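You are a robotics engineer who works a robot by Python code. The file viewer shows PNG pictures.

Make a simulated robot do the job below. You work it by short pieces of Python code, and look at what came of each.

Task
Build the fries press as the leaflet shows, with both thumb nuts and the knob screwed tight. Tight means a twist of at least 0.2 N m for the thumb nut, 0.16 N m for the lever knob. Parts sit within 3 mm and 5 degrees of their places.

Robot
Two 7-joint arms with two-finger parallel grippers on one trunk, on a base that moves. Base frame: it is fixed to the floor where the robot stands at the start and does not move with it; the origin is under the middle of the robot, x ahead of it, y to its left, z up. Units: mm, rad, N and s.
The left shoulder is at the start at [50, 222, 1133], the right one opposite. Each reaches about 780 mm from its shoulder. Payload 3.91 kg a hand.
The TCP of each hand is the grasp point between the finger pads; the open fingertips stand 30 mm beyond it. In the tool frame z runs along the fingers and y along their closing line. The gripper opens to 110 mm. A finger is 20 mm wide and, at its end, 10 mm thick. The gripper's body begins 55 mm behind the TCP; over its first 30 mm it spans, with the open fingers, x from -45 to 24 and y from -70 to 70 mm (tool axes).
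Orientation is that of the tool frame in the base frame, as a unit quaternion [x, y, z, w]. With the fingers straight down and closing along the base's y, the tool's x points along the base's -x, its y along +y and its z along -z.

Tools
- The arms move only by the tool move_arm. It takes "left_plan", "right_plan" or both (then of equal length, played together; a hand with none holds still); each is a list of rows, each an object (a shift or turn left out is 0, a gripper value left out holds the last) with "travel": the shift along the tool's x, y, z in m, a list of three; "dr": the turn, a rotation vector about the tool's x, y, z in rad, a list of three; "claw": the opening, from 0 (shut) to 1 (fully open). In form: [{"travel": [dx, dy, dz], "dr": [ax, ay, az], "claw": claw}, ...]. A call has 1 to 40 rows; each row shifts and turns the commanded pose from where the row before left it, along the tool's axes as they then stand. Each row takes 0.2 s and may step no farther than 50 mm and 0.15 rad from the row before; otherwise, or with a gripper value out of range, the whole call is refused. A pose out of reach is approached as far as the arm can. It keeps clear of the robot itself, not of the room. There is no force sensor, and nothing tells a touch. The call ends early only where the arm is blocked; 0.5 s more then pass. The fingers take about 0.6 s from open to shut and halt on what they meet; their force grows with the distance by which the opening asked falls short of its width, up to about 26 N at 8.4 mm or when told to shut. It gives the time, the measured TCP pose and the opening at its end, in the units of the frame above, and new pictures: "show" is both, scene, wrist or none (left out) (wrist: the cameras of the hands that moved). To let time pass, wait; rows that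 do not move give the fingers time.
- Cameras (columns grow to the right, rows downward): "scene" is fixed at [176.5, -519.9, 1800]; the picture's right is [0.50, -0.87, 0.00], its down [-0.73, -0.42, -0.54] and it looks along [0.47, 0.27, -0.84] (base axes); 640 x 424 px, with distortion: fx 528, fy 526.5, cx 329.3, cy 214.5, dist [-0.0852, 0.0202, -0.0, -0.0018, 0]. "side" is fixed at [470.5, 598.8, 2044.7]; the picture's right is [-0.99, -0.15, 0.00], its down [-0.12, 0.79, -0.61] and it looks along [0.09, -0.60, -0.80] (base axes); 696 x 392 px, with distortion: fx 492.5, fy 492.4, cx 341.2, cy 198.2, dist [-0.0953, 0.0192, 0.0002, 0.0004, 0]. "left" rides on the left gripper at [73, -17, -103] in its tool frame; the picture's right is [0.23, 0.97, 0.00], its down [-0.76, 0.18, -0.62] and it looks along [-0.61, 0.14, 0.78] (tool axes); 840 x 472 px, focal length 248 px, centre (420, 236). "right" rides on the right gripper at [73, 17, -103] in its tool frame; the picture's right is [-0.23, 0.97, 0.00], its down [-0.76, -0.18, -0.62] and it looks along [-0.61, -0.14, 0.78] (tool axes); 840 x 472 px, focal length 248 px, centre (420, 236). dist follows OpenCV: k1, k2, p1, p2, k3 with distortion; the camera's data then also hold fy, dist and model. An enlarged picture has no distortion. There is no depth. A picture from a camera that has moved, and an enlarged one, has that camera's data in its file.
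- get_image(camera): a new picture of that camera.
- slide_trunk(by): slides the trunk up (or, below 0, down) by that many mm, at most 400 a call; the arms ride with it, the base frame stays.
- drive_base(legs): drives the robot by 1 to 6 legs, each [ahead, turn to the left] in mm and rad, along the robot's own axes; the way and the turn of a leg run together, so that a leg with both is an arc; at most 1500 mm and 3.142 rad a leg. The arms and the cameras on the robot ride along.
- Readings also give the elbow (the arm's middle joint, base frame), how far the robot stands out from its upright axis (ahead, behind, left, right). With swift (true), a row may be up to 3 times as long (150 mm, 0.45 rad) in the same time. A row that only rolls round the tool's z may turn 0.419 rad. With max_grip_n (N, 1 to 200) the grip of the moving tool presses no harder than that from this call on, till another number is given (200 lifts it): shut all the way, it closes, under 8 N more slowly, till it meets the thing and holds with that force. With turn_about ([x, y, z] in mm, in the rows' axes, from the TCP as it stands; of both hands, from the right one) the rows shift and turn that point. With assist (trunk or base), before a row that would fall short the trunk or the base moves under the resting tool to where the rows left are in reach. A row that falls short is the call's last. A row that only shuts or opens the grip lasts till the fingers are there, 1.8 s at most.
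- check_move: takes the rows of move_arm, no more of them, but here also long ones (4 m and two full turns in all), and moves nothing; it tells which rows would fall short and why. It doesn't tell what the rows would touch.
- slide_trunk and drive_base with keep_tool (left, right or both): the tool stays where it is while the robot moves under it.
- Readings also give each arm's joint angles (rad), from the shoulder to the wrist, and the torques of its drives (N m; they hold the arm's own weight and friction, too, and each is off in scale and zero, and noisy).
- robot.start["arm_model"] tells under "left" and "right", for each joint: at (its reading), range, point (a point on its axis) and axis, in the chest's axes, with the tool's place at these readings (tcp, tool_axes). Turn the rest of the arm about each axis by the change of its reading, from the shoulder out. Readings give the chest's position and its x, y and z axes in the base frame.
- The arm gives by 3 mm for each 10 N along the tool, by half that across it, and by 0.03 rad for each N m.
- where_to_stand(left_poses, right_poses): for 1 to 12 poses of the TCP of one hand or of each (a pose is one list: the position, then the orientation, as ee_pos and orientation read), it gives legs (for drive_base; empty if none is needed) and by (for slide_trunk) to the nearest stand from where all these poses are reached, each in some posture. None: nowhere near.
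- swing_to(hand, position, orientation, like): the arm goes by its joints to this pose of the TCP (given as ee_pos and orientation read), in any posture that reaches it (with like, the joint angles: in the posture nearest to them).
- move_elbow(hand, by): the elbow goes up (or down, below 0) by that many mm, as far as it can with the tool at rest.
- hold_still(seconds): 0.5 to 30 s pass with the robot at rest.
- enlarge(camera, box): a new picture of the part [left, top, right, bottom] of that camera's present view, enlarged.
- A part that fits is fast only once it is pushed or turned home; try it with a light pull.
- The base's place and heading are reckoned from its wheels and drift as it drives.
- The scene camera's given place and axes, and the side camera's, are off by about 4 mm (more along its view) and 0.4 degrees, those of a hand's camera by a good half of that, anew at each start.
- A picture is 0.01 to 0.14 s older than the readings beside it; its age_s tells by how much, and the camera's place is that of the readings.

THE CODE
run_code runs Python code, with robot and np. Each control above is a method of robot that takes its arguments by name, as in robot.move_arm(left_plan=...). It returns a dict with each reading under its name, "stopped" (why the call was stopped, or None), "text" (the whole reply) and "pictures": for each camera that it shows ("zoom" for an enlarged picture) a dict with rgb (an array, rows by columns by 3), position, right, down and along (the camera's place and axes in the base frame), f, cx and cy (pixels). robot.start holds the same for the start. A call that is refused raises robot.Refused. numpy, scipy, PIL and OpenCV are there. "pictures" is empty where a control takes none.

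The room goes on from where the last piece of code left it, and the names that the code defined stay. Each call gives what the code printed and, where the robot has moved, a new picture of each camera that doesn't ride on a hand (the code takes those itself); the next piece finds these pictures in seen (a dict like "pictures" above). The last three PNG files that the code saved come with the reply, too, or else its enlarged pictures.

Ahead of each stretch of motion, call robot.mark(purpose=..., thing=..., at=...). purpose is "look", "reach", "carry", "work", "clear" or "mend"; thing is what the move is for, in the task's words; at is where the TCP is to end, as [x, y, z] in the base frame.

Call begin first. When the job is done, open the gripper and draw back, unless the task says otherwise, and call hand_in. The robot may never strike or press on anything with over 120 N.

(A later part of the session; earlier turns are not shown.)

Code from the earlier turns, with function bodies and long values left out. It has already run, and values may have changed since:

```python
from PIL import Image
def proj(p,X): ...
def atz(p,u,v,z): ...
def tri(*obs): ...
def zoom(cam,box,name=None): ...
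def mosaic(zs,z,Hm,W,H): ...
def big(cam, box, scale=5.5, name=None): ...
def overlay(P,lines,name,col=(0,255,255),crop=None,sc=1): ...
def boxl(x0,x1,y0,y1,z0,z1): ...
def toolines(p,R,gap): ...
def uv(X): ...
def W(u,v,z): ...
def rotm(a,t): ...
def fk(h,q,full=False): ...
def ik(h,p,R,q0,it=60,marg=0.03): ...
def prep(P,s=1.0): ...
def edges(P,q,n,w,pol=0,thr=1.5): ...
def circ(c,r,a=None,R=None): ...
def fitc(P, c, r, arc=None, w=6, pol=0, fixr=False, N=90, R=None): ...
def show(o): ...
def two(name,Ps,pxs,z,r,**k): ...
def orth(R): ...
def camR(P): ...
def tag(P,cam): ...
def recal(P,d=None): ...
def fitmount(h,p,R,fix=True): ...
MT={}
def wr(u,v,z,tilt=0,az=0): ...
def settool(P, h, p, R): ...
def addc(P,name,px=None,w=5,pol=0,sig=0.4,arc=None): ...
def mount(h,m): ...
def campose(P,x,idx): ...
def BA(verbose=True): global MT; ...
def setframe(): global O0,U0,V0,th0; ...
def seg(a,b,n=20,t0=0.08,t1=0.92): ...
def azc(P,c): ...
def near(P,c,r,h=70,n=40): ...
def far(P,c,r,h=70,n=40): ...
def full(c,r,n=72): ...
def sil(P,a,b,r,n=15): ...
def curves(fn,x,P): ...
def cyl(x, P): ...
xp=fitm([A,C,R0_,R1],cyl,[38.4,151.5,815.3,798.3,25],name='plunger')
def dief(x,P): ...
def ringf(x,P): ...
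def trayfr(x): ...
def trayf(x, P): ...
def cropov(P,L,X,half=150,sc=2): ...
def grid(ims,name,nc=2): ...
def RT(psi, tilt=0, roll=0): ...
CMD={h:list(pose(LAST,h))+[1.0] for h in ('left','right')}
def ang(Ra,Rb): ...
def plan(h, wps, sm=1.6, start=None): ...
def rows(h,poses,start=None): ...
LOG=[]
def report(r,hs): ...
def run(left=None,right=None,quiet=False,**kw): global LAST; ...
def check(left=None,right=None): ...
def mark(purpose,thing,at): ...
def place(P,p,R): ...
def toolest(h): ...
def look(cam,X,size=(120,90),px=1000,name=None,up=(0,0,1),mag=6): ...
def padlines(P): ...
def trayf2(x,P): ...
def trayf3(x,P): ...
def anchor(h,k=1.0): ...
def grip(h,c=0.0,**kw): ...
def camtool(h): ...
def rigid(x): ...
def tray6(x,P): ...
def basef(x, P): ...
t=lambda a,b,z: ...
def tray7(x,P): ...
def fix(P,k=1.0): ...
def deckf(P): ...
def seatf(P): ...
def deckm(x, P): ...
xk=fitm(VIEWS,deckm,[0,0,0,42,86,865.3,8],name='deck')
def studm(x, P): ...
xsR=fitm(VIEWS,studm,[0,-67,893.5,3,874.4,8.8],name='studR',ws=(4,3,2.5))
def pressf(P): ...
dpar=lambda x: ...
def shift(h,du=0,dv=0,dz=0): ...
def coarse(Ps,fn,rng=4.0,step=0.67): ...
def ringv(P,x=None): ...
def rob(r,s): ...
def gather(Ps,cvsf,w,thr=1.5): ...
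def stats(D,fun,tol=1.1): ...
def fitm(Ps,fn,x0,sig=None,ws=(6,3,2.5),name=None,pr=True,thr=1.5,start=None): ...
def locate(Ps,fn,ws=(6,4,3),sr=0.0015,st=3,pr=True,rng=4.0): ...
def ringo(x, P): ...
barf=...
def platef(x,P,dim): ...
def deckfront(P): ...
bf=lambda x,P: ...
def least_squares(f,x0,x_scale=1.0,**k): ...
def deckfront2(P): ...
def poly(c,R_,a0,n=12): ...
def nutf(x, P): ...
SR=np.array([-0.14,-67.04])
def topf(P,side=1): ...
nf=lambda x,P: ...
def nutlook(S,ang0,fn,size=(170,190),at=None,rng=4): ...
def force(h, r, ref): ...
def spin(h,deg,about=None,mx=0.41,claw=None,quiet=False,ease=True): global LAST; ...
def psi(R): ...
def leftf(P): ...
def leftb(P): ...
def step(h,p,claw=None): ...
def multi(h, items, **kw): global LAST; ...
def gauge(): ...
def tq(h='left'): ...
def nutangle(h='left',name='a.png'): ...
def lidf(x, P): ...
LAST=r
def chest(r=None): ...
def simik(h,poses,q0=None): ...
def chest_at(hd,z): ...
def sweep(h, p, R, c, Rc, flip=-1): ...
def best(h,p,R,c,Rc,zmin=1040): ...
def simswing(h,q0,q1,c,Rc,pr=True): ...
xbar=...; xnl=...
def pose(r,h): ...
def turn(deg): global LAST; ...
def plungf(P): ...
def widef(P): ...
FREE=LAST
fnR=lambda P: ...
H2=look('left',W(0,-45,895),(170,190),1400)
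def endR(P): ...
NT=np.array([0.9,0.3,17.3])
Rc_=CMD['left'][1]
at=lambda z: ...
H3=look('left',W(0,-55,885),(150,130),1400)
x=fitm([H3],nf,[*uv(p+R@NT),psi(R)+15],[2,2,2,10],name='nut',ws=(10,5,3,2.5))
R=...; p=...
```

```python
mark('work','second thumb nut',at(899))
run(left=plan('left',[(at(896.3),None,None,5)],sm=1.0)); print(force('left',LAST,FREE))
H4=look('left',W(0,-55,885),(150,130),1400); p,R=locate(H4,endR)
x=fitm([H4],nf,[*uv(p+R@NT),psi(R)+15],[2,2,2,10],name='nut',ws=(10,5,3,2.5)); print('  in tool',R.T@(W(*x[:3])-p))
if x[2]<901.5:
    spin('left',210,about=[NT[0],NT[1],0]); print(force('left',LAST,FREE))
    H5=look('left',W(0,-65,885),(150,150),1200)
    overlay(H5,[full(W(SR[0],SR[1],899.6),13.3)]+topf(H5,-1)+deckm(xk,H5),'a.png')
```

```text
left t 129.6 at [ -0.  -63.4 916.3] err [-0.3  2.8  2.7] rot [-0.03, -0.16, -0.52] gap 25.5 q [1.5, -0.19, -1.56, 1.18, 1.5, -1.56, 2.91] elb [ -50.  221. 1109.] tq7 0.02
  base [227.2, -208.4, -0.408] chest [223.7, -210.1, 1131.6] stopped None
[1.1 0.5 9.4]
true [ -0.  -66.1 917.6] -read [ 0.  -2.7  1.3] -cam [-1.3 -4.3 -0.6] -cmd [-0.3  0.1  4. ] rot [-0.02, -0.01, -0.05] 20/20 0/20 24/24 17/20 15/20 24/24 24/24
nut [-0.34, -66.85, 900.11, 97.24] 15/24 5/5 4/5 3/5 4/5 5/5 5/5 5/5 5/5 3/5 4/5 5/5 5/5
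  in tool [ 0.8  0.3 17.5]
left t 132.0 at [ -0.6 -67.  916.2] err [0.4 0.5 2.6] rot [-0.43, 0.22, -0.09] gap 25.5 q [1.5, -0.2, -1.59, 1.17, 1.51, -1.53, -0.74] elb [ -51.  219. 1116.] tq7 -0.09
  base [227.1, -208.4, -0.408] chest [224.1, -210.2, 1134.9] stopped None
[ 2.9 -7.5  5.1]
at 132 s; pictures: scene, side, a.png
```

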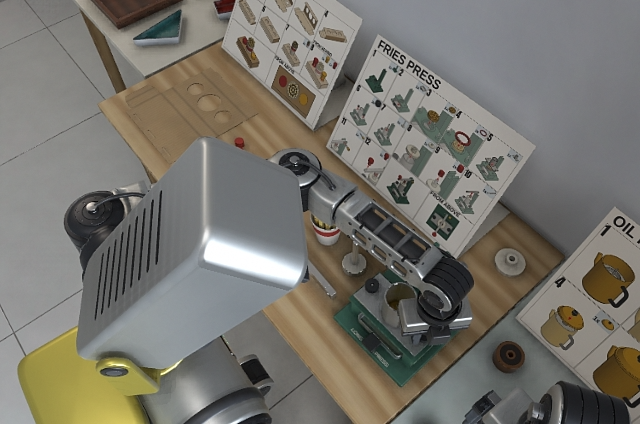

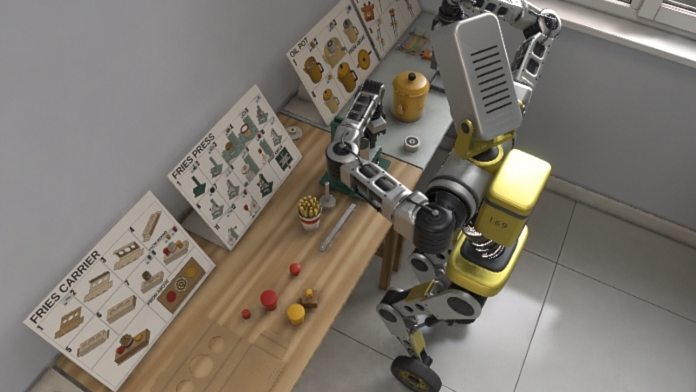

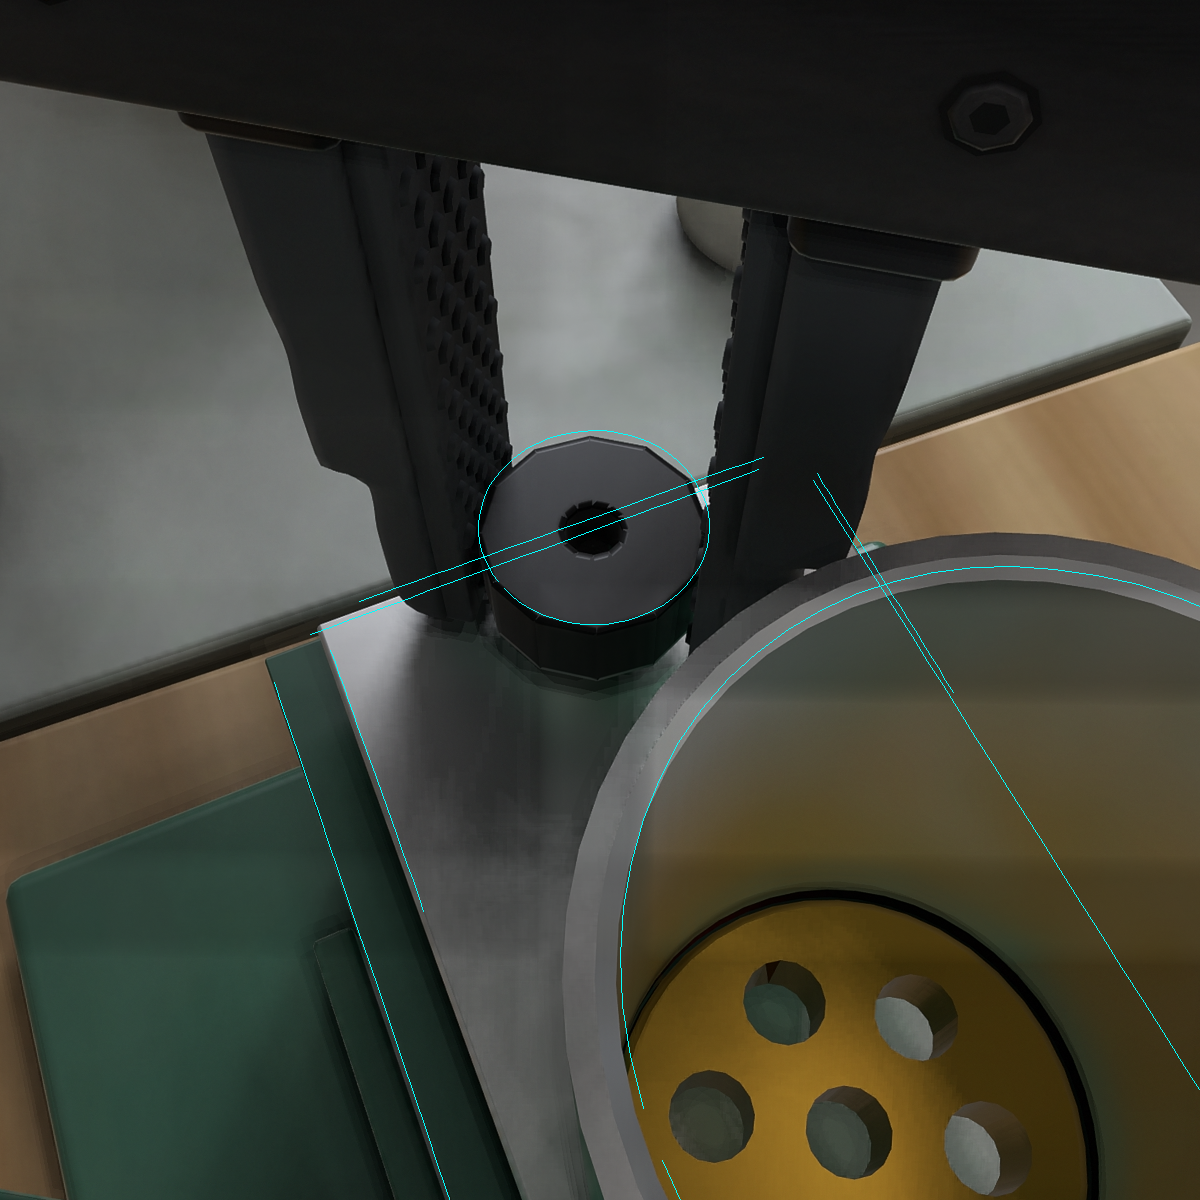

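```python
mark('work','second thumb nut',W(SR[0],SR[1],915))
multi('left',[('claw',0.30),('to',W(SR[0],SR[1]-0.3,915)),('spin',-210)]); FREE=LAST
def gaugeR(ang0=None):
    H=look('left',W(0,-55,885),(150,130),1400); p,R=locate(H,endR)
    x=fitm([H],nf,[*SR,p[2]-17,psi(R)+15 if ang0 is None else ang0],[.5,.01,3,10],name='nut',ws=(12,6,3,2.5))
    overlay(H,nf(x,H)+endR(H),'a.png',crop=[250,300,1150,1000]); return H,x
H6,x=gaugeR()
```

```text
left t 135.0 at [ -0.9 -64.2 915.5] err [-0.8  3.1  0.5] rot [0.19, 0.12, -0.27] gap 33.1 q [1.5, -0.2, -1.56, 1.17, 1.5, -1.57, 2.92] elb [ -48.  222. 1106.] tq7 -0.02
  base [227.1, -208.4, -0.408] chest [224.2, -208.3, 1127.1] stopped None
true [ -1.4 -68.  917.1] -read [-0.5 -3.8  1.6] -cam [-1.3 -4.5  2.2] -cmd [-1.3 -0.6  2.1] rot [0.02, -0.01, -0.01] 1/20 13/20 22/24 13/20 6/20 11/24 23/24
nut [-0.77, -67.04, 900.52, 98.23] 16/24 5/5 0/5 0/5 0/5 2/5 3/5 5/5 5/5 5/5 5/5 5/5 5/5
at 135 s; pictures: scene, side, a.png
```

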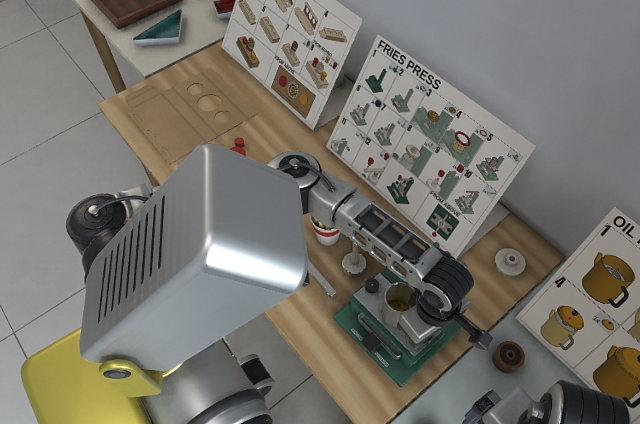

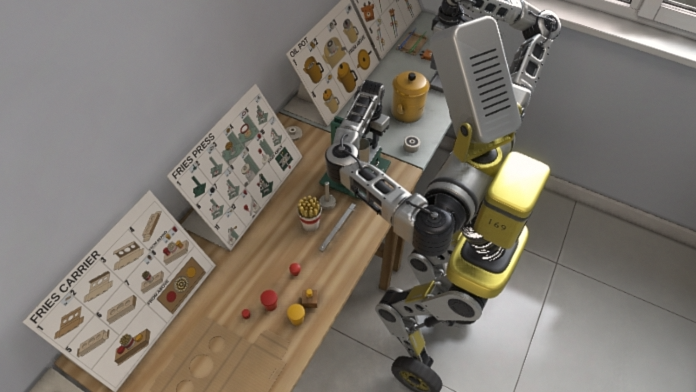

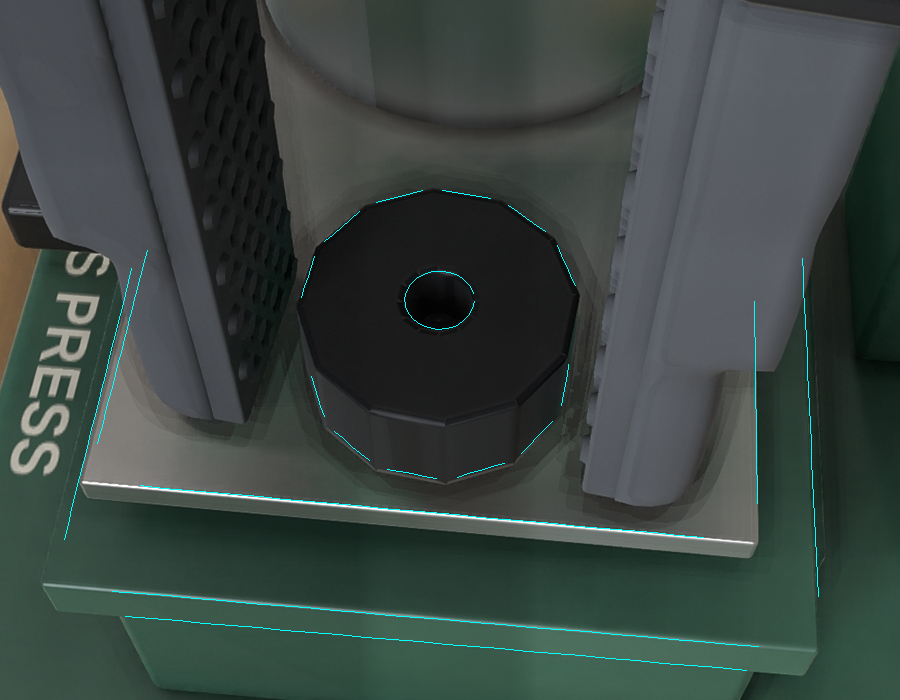

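```python
def endR(P):
    t=rigid(xbar); a,b=34.85,80.0
    return [seg(t(-a,-79,0),t(-a,-68,0),20),seg(t(a,-79,0),t(a,-55,0),20),seg(t(-a,-b,0),t(a,-b,0),24),
            seg(W(-42,-85,866.1),W(-42,-62,866.1),20),seg(W(42,-85,866.1),W(42,-55,866.1),20),seg(W(-42,-86,866.1),W(42,-86,866.1),24),seg(W(-42,-86,858.6),W(42,-86,858.6),24)]
def regauge(H,rng=4):
    p,R=locate(H,endR,rng=rng)
    x=fitm([H],nf,[*SR,p[2]-17,psi(R)+15],[2,2,3,10],name='free',ws=(12,6,3,2.5))
    x2=fitm([H],nf,[*SR,x[2],x[3]],[2,.01,3,10],name='on stud',ws=(12,6,3,2.5)); print('  in tool',R.T@(W(*x[:3])-p))
    return x
for H in (H3,H4,H6): x=regauge(H)
overlay(H6,nf(x,H6)+endR(H6),'a.png',crop=[250,300,1150,1000],sc=1.6)
```

```text
true [  0.2 -66.2 923.1] -read [-0.1 -3.4  0.6] -cam [-0.6 -2.6  0.8] -cmd [-0.1  0.  -0.2] rot [-0.01, 0.0, -0.05] 20/20 0/20 24/24 14/20 20/20 24/24 23/24
free [-0.2, -66.99, 905.67, 97.36] 16/24 5/5 4/5 2/5 2/5 5/5 5/5 5/5 5/5 3/5 5/5 5/5 5/5
on stud [-0.2, -67.04, 905.74, 97.29] 16/24 5/5 4/5 2/5 2/5 5/5 5/5 5/5 5/5 3/5 5/5 5/5 5/5
  in tool [ 0.8  0.3 17.4]
true [  0.1 -66.2 917.9] -read [ 0.1 -2.8  1.6] -cam [-1.2 -4.4 -0.3] -cmd [-0.2 -0.   4.3] rot [-0.01, 0.0, -0.04] 20/20 0/20 24/24 13/20 20/20 24/24 24/24
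free [-0.28, -66.96, 900.4, 97.31] 15/24 5/5 4/5 3/5 4/5 4/5 5/5 5/5 5/5 3/5 4/5 5/5 5/5
on stud [-0.27, -67.04, 900.52, 97.29] 16/24 5/5 4/5 3/5 4/5 4/5 5/5 5/5 5/5 3/5 4/5 5/5 5/5
  in tool [ 0.8  0.3 17.5]
true [ -1.  -67.6 916.3] -read [-0.1 -3.4  0.8] -cam [-0.9 -4.2  1.4] -cmd [-0.9 -0.3  1.3] rot [-0.0, -0.01, -0.01] 17/20 0/20 24/24 0/20 15/20 15/24 23/24
free [-0.41, -67.91, 901.31, 97.92] 13/24 5/5 5/5 5/5 5/5 5/5 5/5 4/5 0/5 5/5 5/5 5/5 5/5
on stud [-0.48, -67.04, 900.2, 97.87] 16/24 5/5 5/5 5/5 2/5 4/5 5/5 5/5 5/5 3/5 5/5 5/5 5/5
  in tool [ 0.2 -0.7 15. ]
at 135 s; pictures: a.png
```

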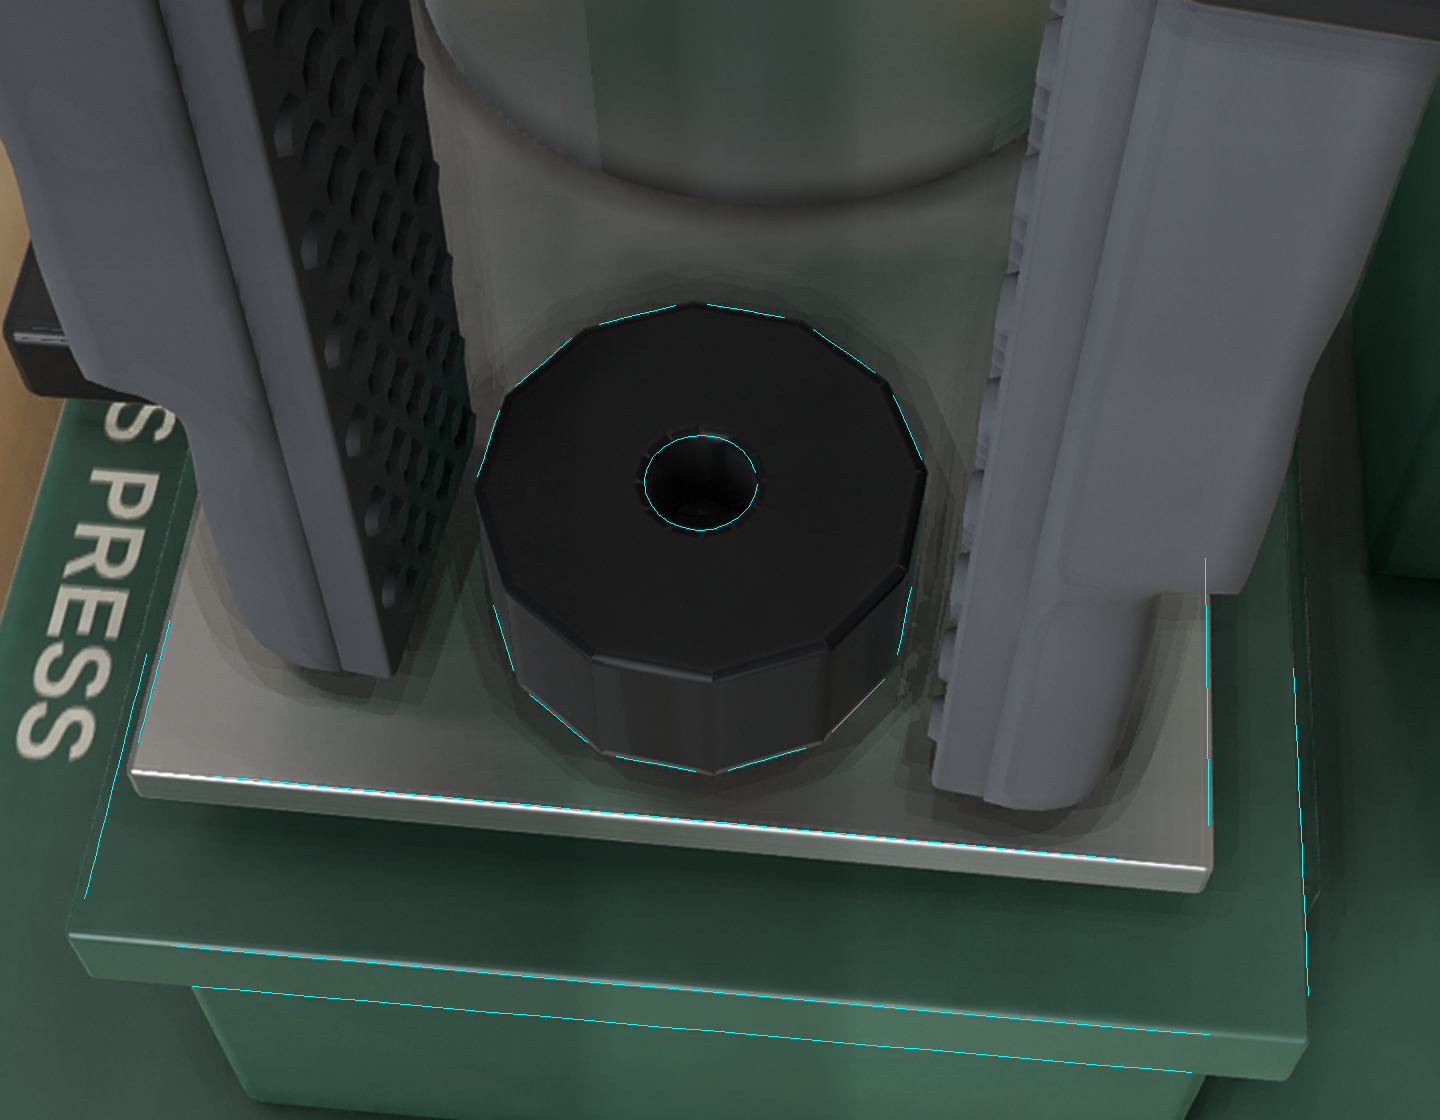

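```python
c0=W(SR[0]+0.3,SR[1]-0.3,915)
multi('left',[('claw',0.0),('to',c0-[0,0,2]),('spin',210)]); print(force('left',LAST,FREE))
multi('left',[('claw',0.30),('spin',-210),('claw',0.0),('spin',210)]); print(force('left',LAST,FREE))
multi('left',[('claw',0.30),('spin',-210)])
H7=look('left',W(0,-55,885),(150,130),1400); x=regauge(H7); overlay(H7,nf(x,H7)+endR(H7),'a.png',crop=[250,300,1150,1000])
```

```text
left t 138.1 at [ -0.7 -64.6 913.5] err [-0.9  2.8  0.5] rot [-0.18, 0.18, -0.23] gap 25.4 q [1.51, -0.2, -1.59, 1.17, 1.52, -1.54, -0.75] elb [ -47.  217. 1113.] tq7 -0.08
  base [227.1, -208.4, -0.408] chest [224.5, -208.6, 1130.2] stopped None
[ 1.8 -4.2  2.4]
left t 143.8 at [ -1.2 -65.9 912.3] err [-1.4  1.5 -0.7] rot [-0.29, 0.15, -0.7] gap 25.4 q [1.52, -0.2, -1.6, 1.17, 1.53, -1.52, -0.76] elb [ -47.  221. 1116.] tq7 -0.16
  base [227.1, -208.4, -0.408] chest [225.4, -209.9, 1130.7] stopped None
[ 2.4 -3.4 -1.4]
left t 146.7 at [ -1.1 -63.4 913.4] err [-1.2  3.9  0.4] rot [0.03, 0.16, -0.27] gap 33.1 q [1.48, -0.2, -1.55, 1.17, 1.48, -1.57, 2.91] elb [ -49.  217. 1101.] tq7 -0.13
  base [227.1, -208.4, -0.408] chest [224.8, -209.3, 1129.4] stopped None
true [ -0.  -67.4 914.2] -read [ 1.  -3.9  0.8] -cam [-0.6 -3.   1.3] -cmd [-0.2 -0.   1.2] rot [-0.0, -0.0, -0.01] 20/20 0/20 24/24 1/20 20/20 18/24 24/24
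free [-0.13, -67.61, 899.47, 97.38] 14/24 5/5 5/5 4/5 5/5 5/5 5/5 5/5 0/5 3/5 5/5 5/5 5/5
on stud [-0.25, -67.04, 898.75, 97.2] 17/24 5/5 5/5 4/5 5/5 3/5 3/5 5/5 5/5 3/5 3/5 5/5 5/5
  in tool [ 0.3  0.  14.7]
at 147 s; pictures: scene, side, a.png
```

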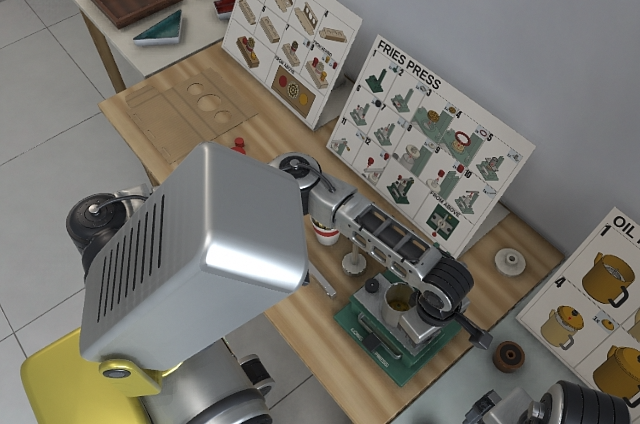

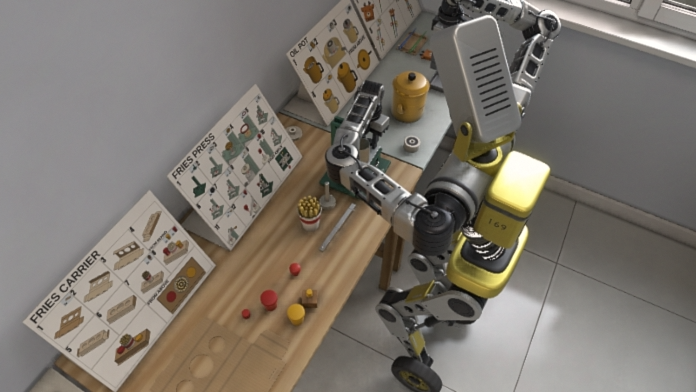

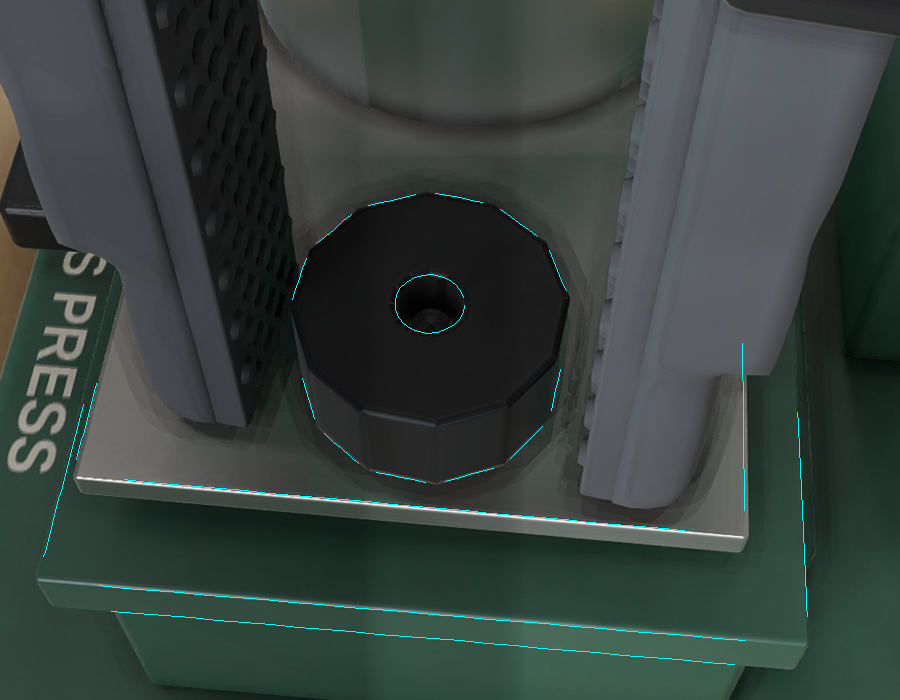

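```python
mark('work','second thumb nut',W(SR[0],SR[1],913.5))
multi('left',[('claw',0.0),('spin',210),('claw',0.30),('spin',-210),('claw',0.0),('spin',210)])
multi('left',[('claw',0.30),('spin',-210),('claw',0.0),('spin',210),('claw',0.30)])
multi('left',[('spin',-210),('claw',0.0),('spin',210)]); T1=tq()
multi('left',[('claw',0.30),('spin',-210)]); FREE=LAST
H8=look('left',W(0,-55,885),(150,130),1400); x=regauge(H8); overlay(H8,nf(x,H8)+endR(H8),'a.png',crop=[250,300,1150,1000])
```

```text
left t 154.7 at [ -0.9 -66.6 911.3] err [-1.1  0.7 -1.7] rot [-0.21, 0.29, -0.23] gap 25.6 q [1.5, -0.2, -1.59, 1.16, 1.52, -1.54, -0.75] elb [ -50.  218. 1112.] tq7 -0.12
  base [227.1, -208.4, -0.408] chest [225.3, -210.1, 1132.6] stopped None
left t 160.5 at [ -0.4 -63.1 912.1] err [-0.6  4.2 -0.9] rot [-0.07, 0.22, -0.34] gap 33.4 q [1.5, -0.19, -1.59, 1.17, 1.51, -1.54, -0.75] elb [ -51.  222. 1114.] tq7 0.01
  base [227.1, -208.3, -0.408] chest [224.6, -210.2, 1134.6] stopped None
left t 165.8 at [ -0.5 -66.4 913.3] err [-0.6  1.   0.3] rot [-0.4, 0.11, -0.34] gap 25.6 q [1.49, -0.2, -1.59, 1.17, 1.5, -1.53, -0.75] elb [ -49.  219. 1116.] tq7 -0.19
  base [227.1, -208.4, -0.408] chest [224.7, -210.0, 1138.6] stopped None
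left t 168.7 at [  0.2 -63.9 912.9] err [ 0.1  3.5 -0.1] rot [0.19, 0.12, -0.11] gap 32.6 q [1.42, -0.2, -1.48, 1.17, 1.38, -1.62, 2.91] elb [ -50.  218. 1091.] tq7 -0.01
  base [227.1, -208.4, -0.408] chest [223.7, -209.6, 1133.4] stopped None
true [  0.  -67.5 914.5] -read [-0.2 -3.6  1.6] -cam [-0.6 -3.6 -0. ] -cmd [-0.1 -0.1  1.5] rot [-0.02, -0.0, 0.0] 20/20 0/20 24/24 2/20 19/20 17/24 24/24
free [-0.12, -67.77, 897.46, 103.99] 14/24 5/5 5/5 5/5 5/5 5/5 5/5 3/5 2/5 5/5 5/5 5/5 5/5
on stud [-0.22, -67.04, 896.54, 104.01] 10/24 5/5 5/5 5/5 4/5 0/5 5/5 5/5 5/5 4/5 5/5 5/5 5/5
  in tool [ 0.4  0.1 17. ]
at 169 s; pictures: scene, side, a.png
```

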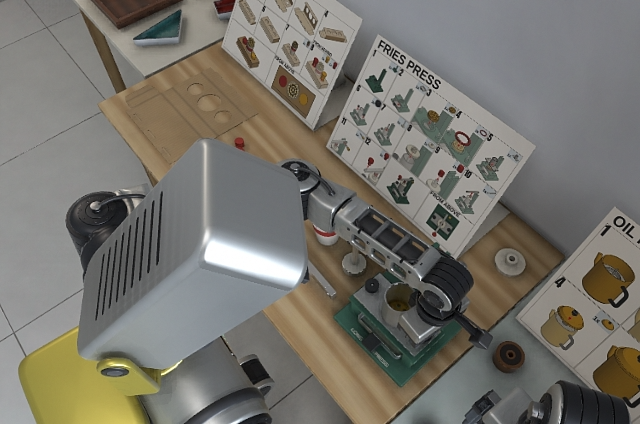

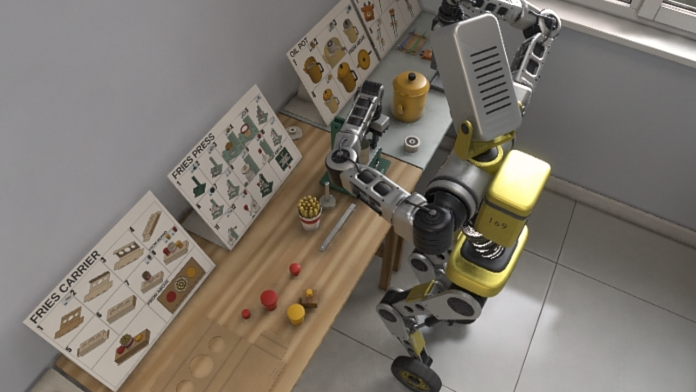

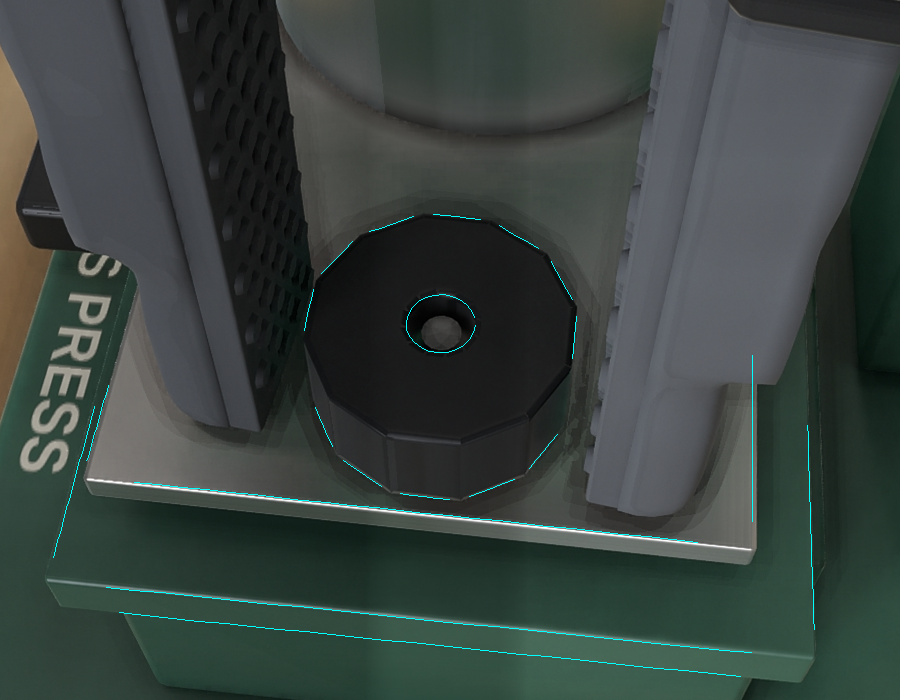

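```python
multi('left',[('spin',24),('claw',0.0),('spin',70)])
for k in range(4):
    spin('left',23,quiet=True); p,R=pose(LAST,'left'); print(round(psi(R),1),'tq',tq(),'gap',LAST['left_finger_gap'],'rot err',round(psi(R)-psi(CMD['left'][1]),2))
    if LAST['left_finger_gap']>25.95: break
x=nutangle()
```

```text
left t 171.0 at [  0.4 -64.6 912.4] err [ 0.2  2.7 -0.6] rot [-0.11, 0.03, 0.62] gap 25.4 q [1.47, -0.2, -1.53, 1.17, 1.45, -1.58, 1.29] elb [ -52.  222. 1100.] tq7 -0.34
  base [227.1, -208.4, -0.408] chest [224.4, -209.7, 1131.6] stopped None
-33.3 tq -0.36 gap 25.4 rot err 0.71
-57.0 tq -0.3 gap 25.8 rot err -0.02
-79.7 tq -0.31 gap 25.8 rot err 0.33
-103.0 tq -0.37 gap 25.8 rot err -0.03
nut vs pads (0 = flats square): 14.4 deg score 12 in tool [ 0.4  0.3 16.2]
at 174 s; pictures: scene, side, a.png
```

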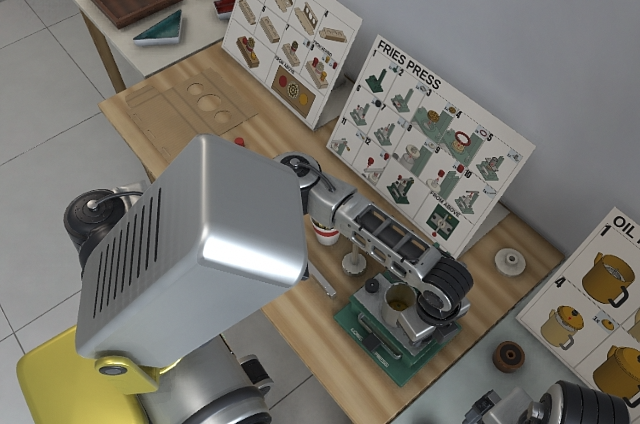

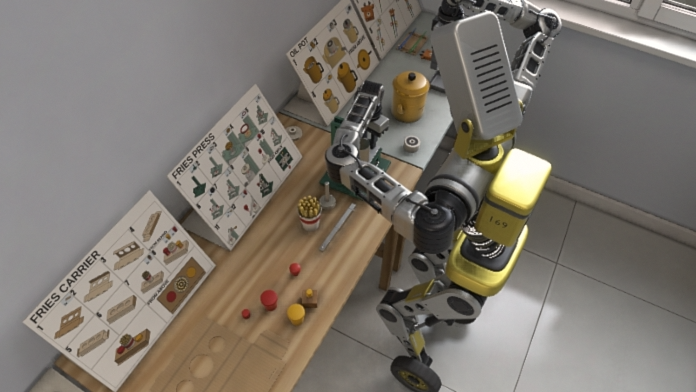

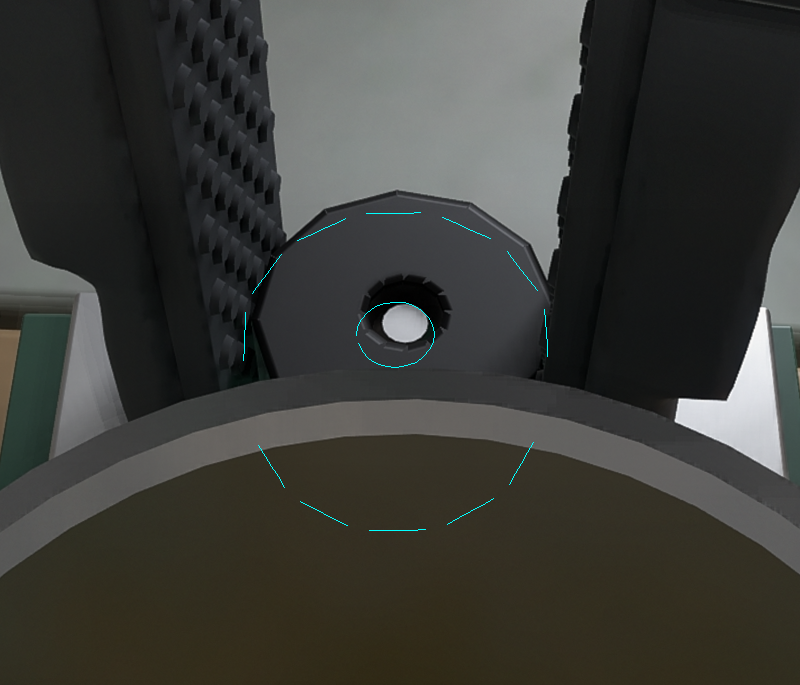

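```python
mark('clear','second thumb nut',W(SR[0],SR[1],990))
multi('left',[('claw',0.30)])
PL=plan('left',[(W(0,-67,960),None,None,25),(W(0,-62,1000),RT(-95),None,30),(W(0,20,1003),RT(-55),None,45),(W(30,125,995),RT(-12),0.27,45),(W(xp[0],xp[1],952),RT(0),0.27,25)],sm=1.6)
for (a,b,c),s in zip(PL,simik('left',PL)): print(uv(a),round(psi(b)),np.round(s[0],2),round(s[1],1),uv(s[3][3]).round())
print(xp)
```

```text
left t 174.5 at [ -2.1 -63.2 913. ] err [-2.2  4.1  0. ] rot [0.06, -0.1, -0.54] gap 33.3 q [1.48, -0.2, -1.57, 1.17, 1.48, -1.55, -0.34] elb [ -48.  219. 1109.] tq7 -0.13
  base [227.1, -208.4, -0.408] chest [225.2, -208.5, 1136.3] stopped None
[  0.1 -67.3 920.6] -103 [ 1.5 -0.2 -1.6  1.1  1.5 -1.6 -0.3] 0.0 [ -50.  217. 1114.]
[  0.1 -67.1 941.2] -103 [ 1.5 -0.2 -1.5  1.1  1.5 -1.6 -0.3] 0.0 [ -49.  217. 1125.]
[  0.  -65.9 966.1] -101 [ 1.6 -0.2 -1.5  1.2  1.5 -1.6 -0.3] 0.0 [ -49.  218. 1137.]
[  0.  -61.4 990.4] -96 [ 1.6 -0.2 -1.5  1.2  1.6 -1.7 -0.2] 0.0 [ -48.  222. 1150.]
[   0.   -49.9 1000.4] -89 [ 1.6 -0.2 -1.4  1.2  1.6 -1.7 -0.1] 0.0 [ -44.  233. 1154.]
[  -0.   -34.1 1001. ] -81 [ 1.6 -0.1 -1.4  1.3  1.6 -1.7  0.1] 0.0 [ -39.  249. 1153.]
[  -0.   -18.3 1001.6] -74 [ 1.6 -0.  -1.4  1.4  1.6 -1.7  0.2] 0.0 [ -35.  266. 1152.]
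[   0.    -2.6 1002.2] -66 [ 1.6  0.  -1.4  1.4  1.6 -1.7  0.4] 0.0 [ -32.  282. 1152.]
[   0.3   13.4 1002.6] -58 [ 1.6  0.1 -1.4  1.5  1.6 -1.7  0.5] 0.0 [ -29.  298. 1151.]
[   3.2   30.8 1002.1] -51 [ 1.6  0.1 -1.4  1.5  1.6 -1.7  0.7] 0.0 [ -28.  315. 1150.]
[   8.4   49.5 1000.8] -43 [ 1.6  0.2 -1.4  1.6  1.6 -1.7  0.8] 0.0 [ -28.  333. 1149.]
[ 13.8  68.3 999.3] -35 [ 1.6  0.2 -1.4  1.6  1.6 -1.7  0.9] 0.0 [ -28.  351. 1147.]
[ 19.2  87.1 997.9] -28 [ 1.6  0.3 -1.4  1.7  1.6 -1.7  1. ] 0.0 [ -30.  368. 1146.]
[ 24.5 105.9 996.5] -20 [ 1.6  0.4 -1.4  1.7  1.6 -1.7  1.1] 0.0 [ -33.  386. 1144.]
[ 29.6 123.3 991.3] -13 [ 1.6  0.4 -1.4  1.7  1.6 -1.7  1.2] 0.0 [ -36.  402. 1141.]
[ 33.8 136.9 975.6] -7 [ 1.6  0.5 -1.4  1.7  1.6 -1.7  1.3] 0.0 [ -40.  414. 1134.]
[ 37.2 147.6 958.4] -2 [ 1.5  0.5 -1.5  1.8  1.5 -1.6  1.3] 0.0 [ -43.  424. 1125.]
[ 38.4 151.5 952. ] 0 [ 1.5  0.5 -1.5  1.8  1.5 -1.6  1.4] 0.1 [ -44.  427. 1122.]
[ 38.4 151.5 815.2 800.5  25. ]
at 175 s; pictures: scene, side
```

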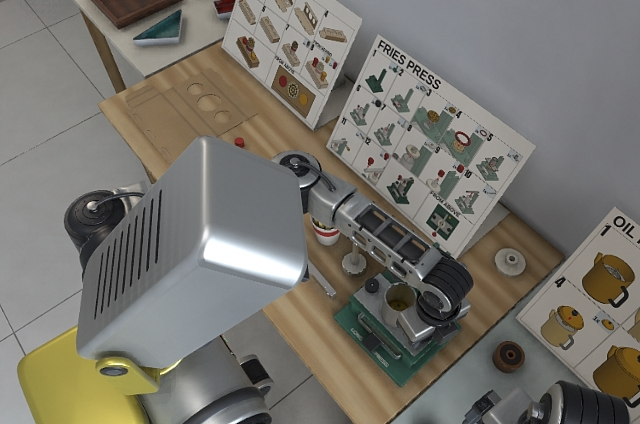

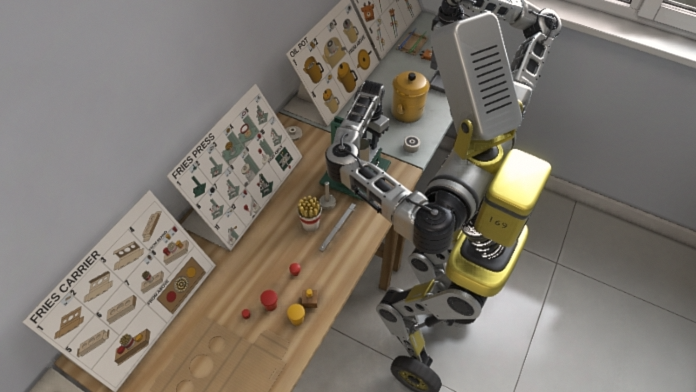

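```python
mark('reach','plunger',W(xp[0],xp[1],912))
run(left=PL)
H=look('left',W(15,110,865),(230,200),1500)
def rodf(x,P): # u,v,ztop,r
    return sil(P,W(x[0],x[1],830),W(x[0],x[1],x[2]-3),x[3],20)+[far(P,W(*x[:3]),x[3]-0.6,50,14)]
def endL(P):
    t=rigid(xbar); a,b=34.85,80.0
    return [seg(t(-a,30,0),t(-a,79,0),20),seg(t(a,50,0),t(a,79,0),20),seg(t(-a,b,0),t(a,b,0),24),seg(W(-42,0,866.1),W(-42,85,866.1),20),seg(W(-42,86,866.1),W(42,86,866.1),24)]+nf(xnl,P)
p,R=locate(H,lambda P: endL(P)+plungf(P))
xr=fitm([H],rodf,[xp[0],xp[1],902,6],[1,1,2,1],name='rod')
overlay(H,endL(H)+plungf(H)+rodf(xr,H)+padlines(H),'a.png'); HP=H
```

```text
left t 178.5 at [ 39.  153.  951.5] err [ 0.5  1.5 -0.5] rot [-0.23, 0.03, -0.45] gap 29.7 q [1.47, 0.52, -1.46, 1.76, 1.5, -1.64, 1.34] elb [ -47.  430. 1123.] tq7 -0.15
  base [227.2, -208.4, -0.408] chest [225.1, -209.2, 1142.9] stopped None
true [ 37.5 151.4 951.3] -read [-1.5 -1.6 -0.2] -cam [-1.3 -1.9 -0.2] -cmd [-0.9 -0.1 -0.7] rot [0.03, -0.01, -0.0] 4/20 20/20 22/24 2/20 23/24 17/24 5/5 5/5 4/5 5/5 5/5 5/5 5/5 5/5 5/5 5/5 5/5 5/5 63/72
rod [38.62, 151.52, 902.33, 6.03] 17/20 20/20 14/14
at 178 s; pictures: scene, side, a.png
```

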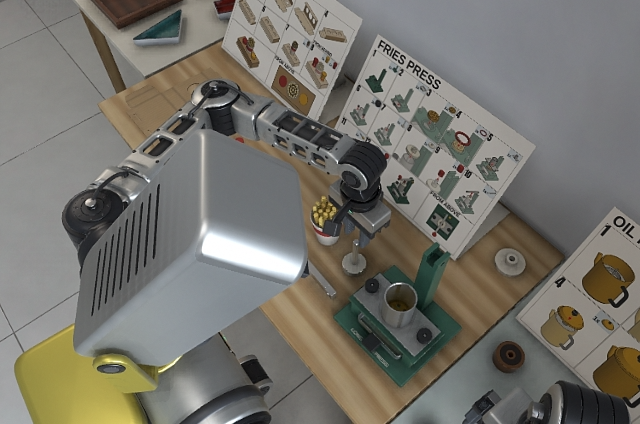

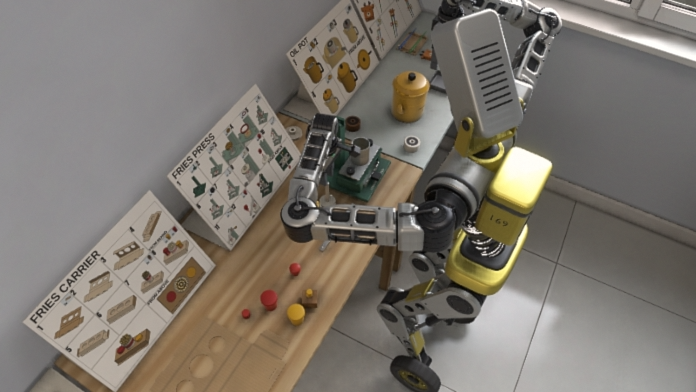

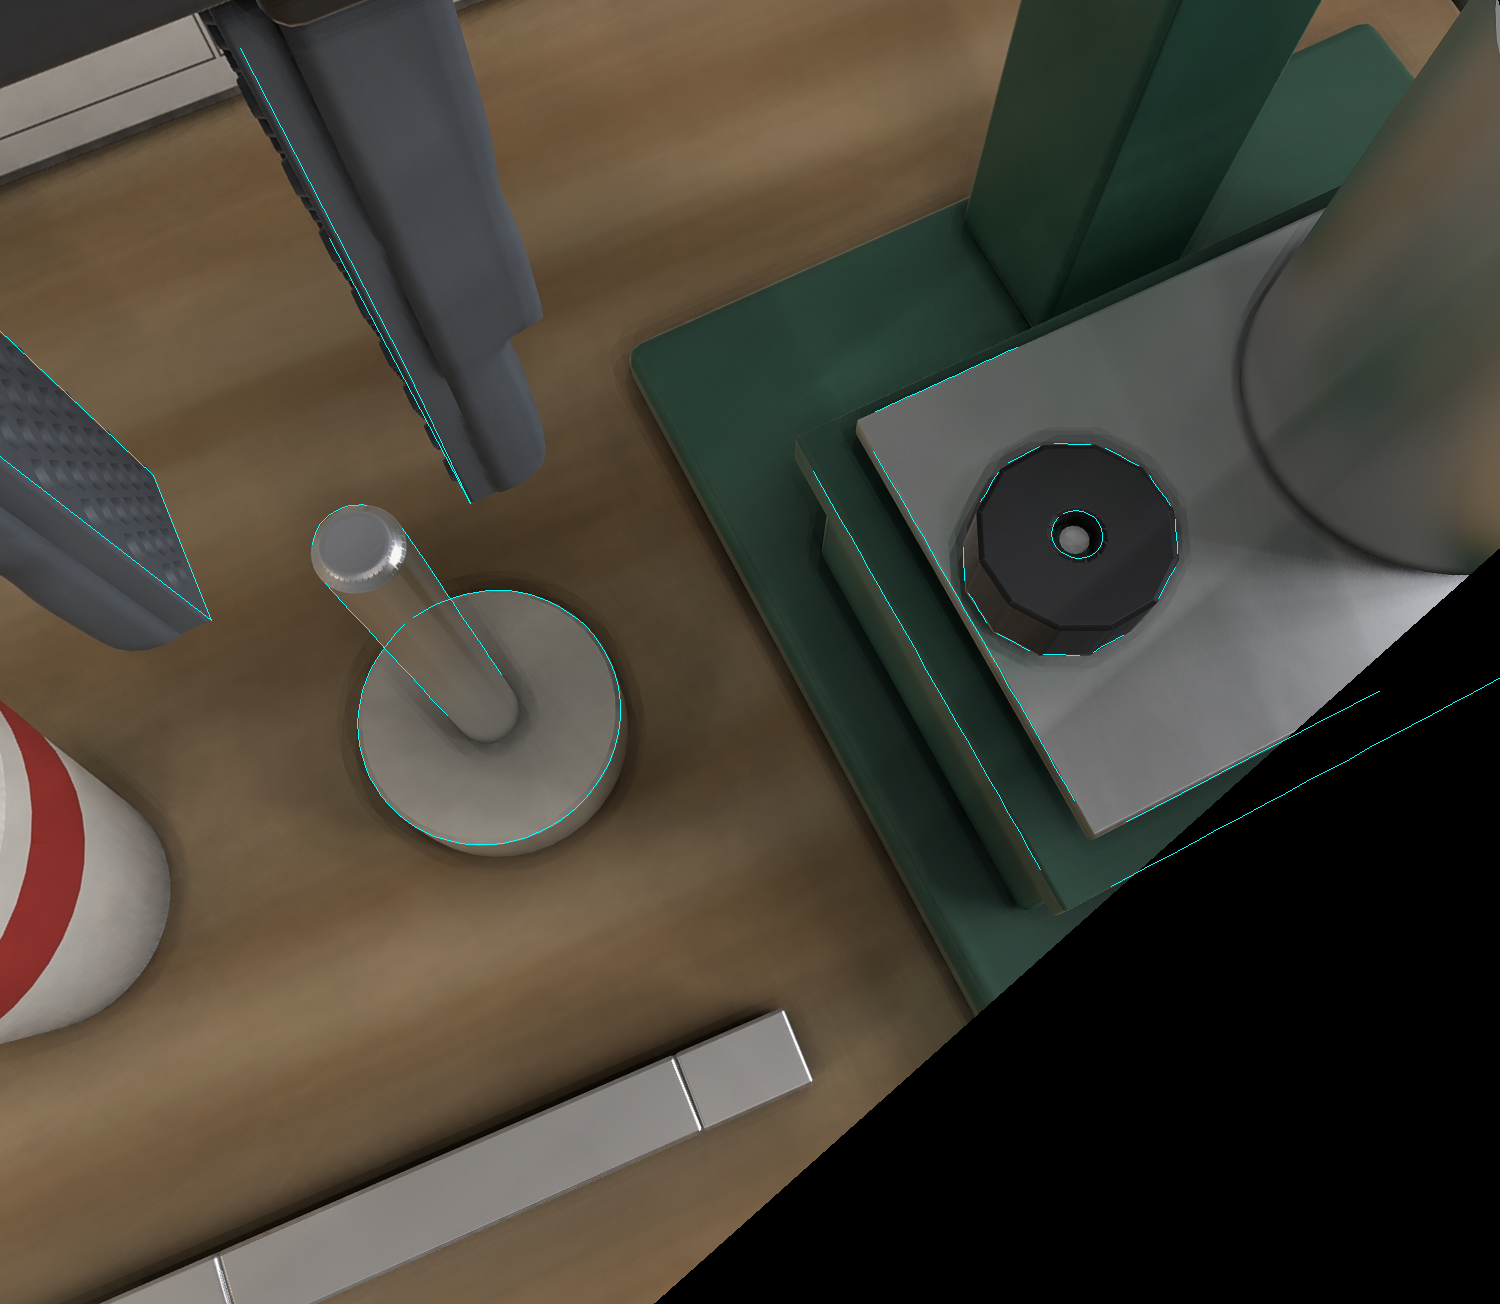

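```python
HLV=look('left',W(-40,200,815),(240,160),1500); 
def sameas(P,Q):
    p,R=Q['tool']; P['tool']=(p,R); place(P,p+R@MT[P['cam']][0],R@MT[P['cam']][1])
sameas(HLV,HP)
fix(HP)
run(left=plan('left',[(W(38.5,151.5,909.5),None,0.22,20)],sm=1.4))
grip('left',0.0); FREE=LAST
H=look('left',W(15,110,865),(230,200),1500); p,R=locate(H,lambda P: endL(P)[1:3]+endL(P)[4:])
xq=fitm([H],lambda x,P:[full(W(*x),25)],xp[:3],[2,2,.1],name='piston'); PT=R.T@(W(*xq)-p); print('piston top in tool',PT)
Image.fromarray(HLV['rgb']).save('b.png'); overlay(H,endL(H)+[full(W(*xq),25)]+padlines(H),'a.png')
```

```text
left t 179.8 at [ 39.6 154.7 908.9] err [ 1.1  3.2 -0.6] rot [-0.11, 0.02, -0.56] gap 24.7 q [1.42, 0.52, -1.5, 1.74, 1.44, -1.59, 1.32] elb [ -50.  429. 1094.] tq7 0.02
  base [227.1, -208.4, -0.408] chest [223.5, -209.5, 1135.2] stopped None
left t 180.4 at [ 39.6 154.6 908.9] err [ 1.1  3.1 -0.6] rot [-0.11, 0.02, -0.56] gap 10.9 q [1.42, 0.52, -1.5, 1.74, 1.44, -1.59, 1.32] elb [ -50.  429. 1094.] tq7 0.03
  base [227.1, -208.4, -0.408] chest [223.5, -209.5, 1135.2] stopped None
true [ 40.4 152.1 909.7] -read [ 0.9 -2.4  0.8] -cam [-0.9 -2.9  0.4] -cmd [1.9 0.6 0.2] rot [-0.0, 0.01, 0.01] 20/20 20/24 22/24 19/24 5/5 5/5 4/5 2/5 5/5 5/5 5/5 5/5 5/5 5/5 5/5 5/5
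piston [38.58, 151.75, 815.17] 60/72
piston top in tool [ 1.9 -0.2 94.5]
at 180 s; pictures: scene, side, b.png, a.png
```

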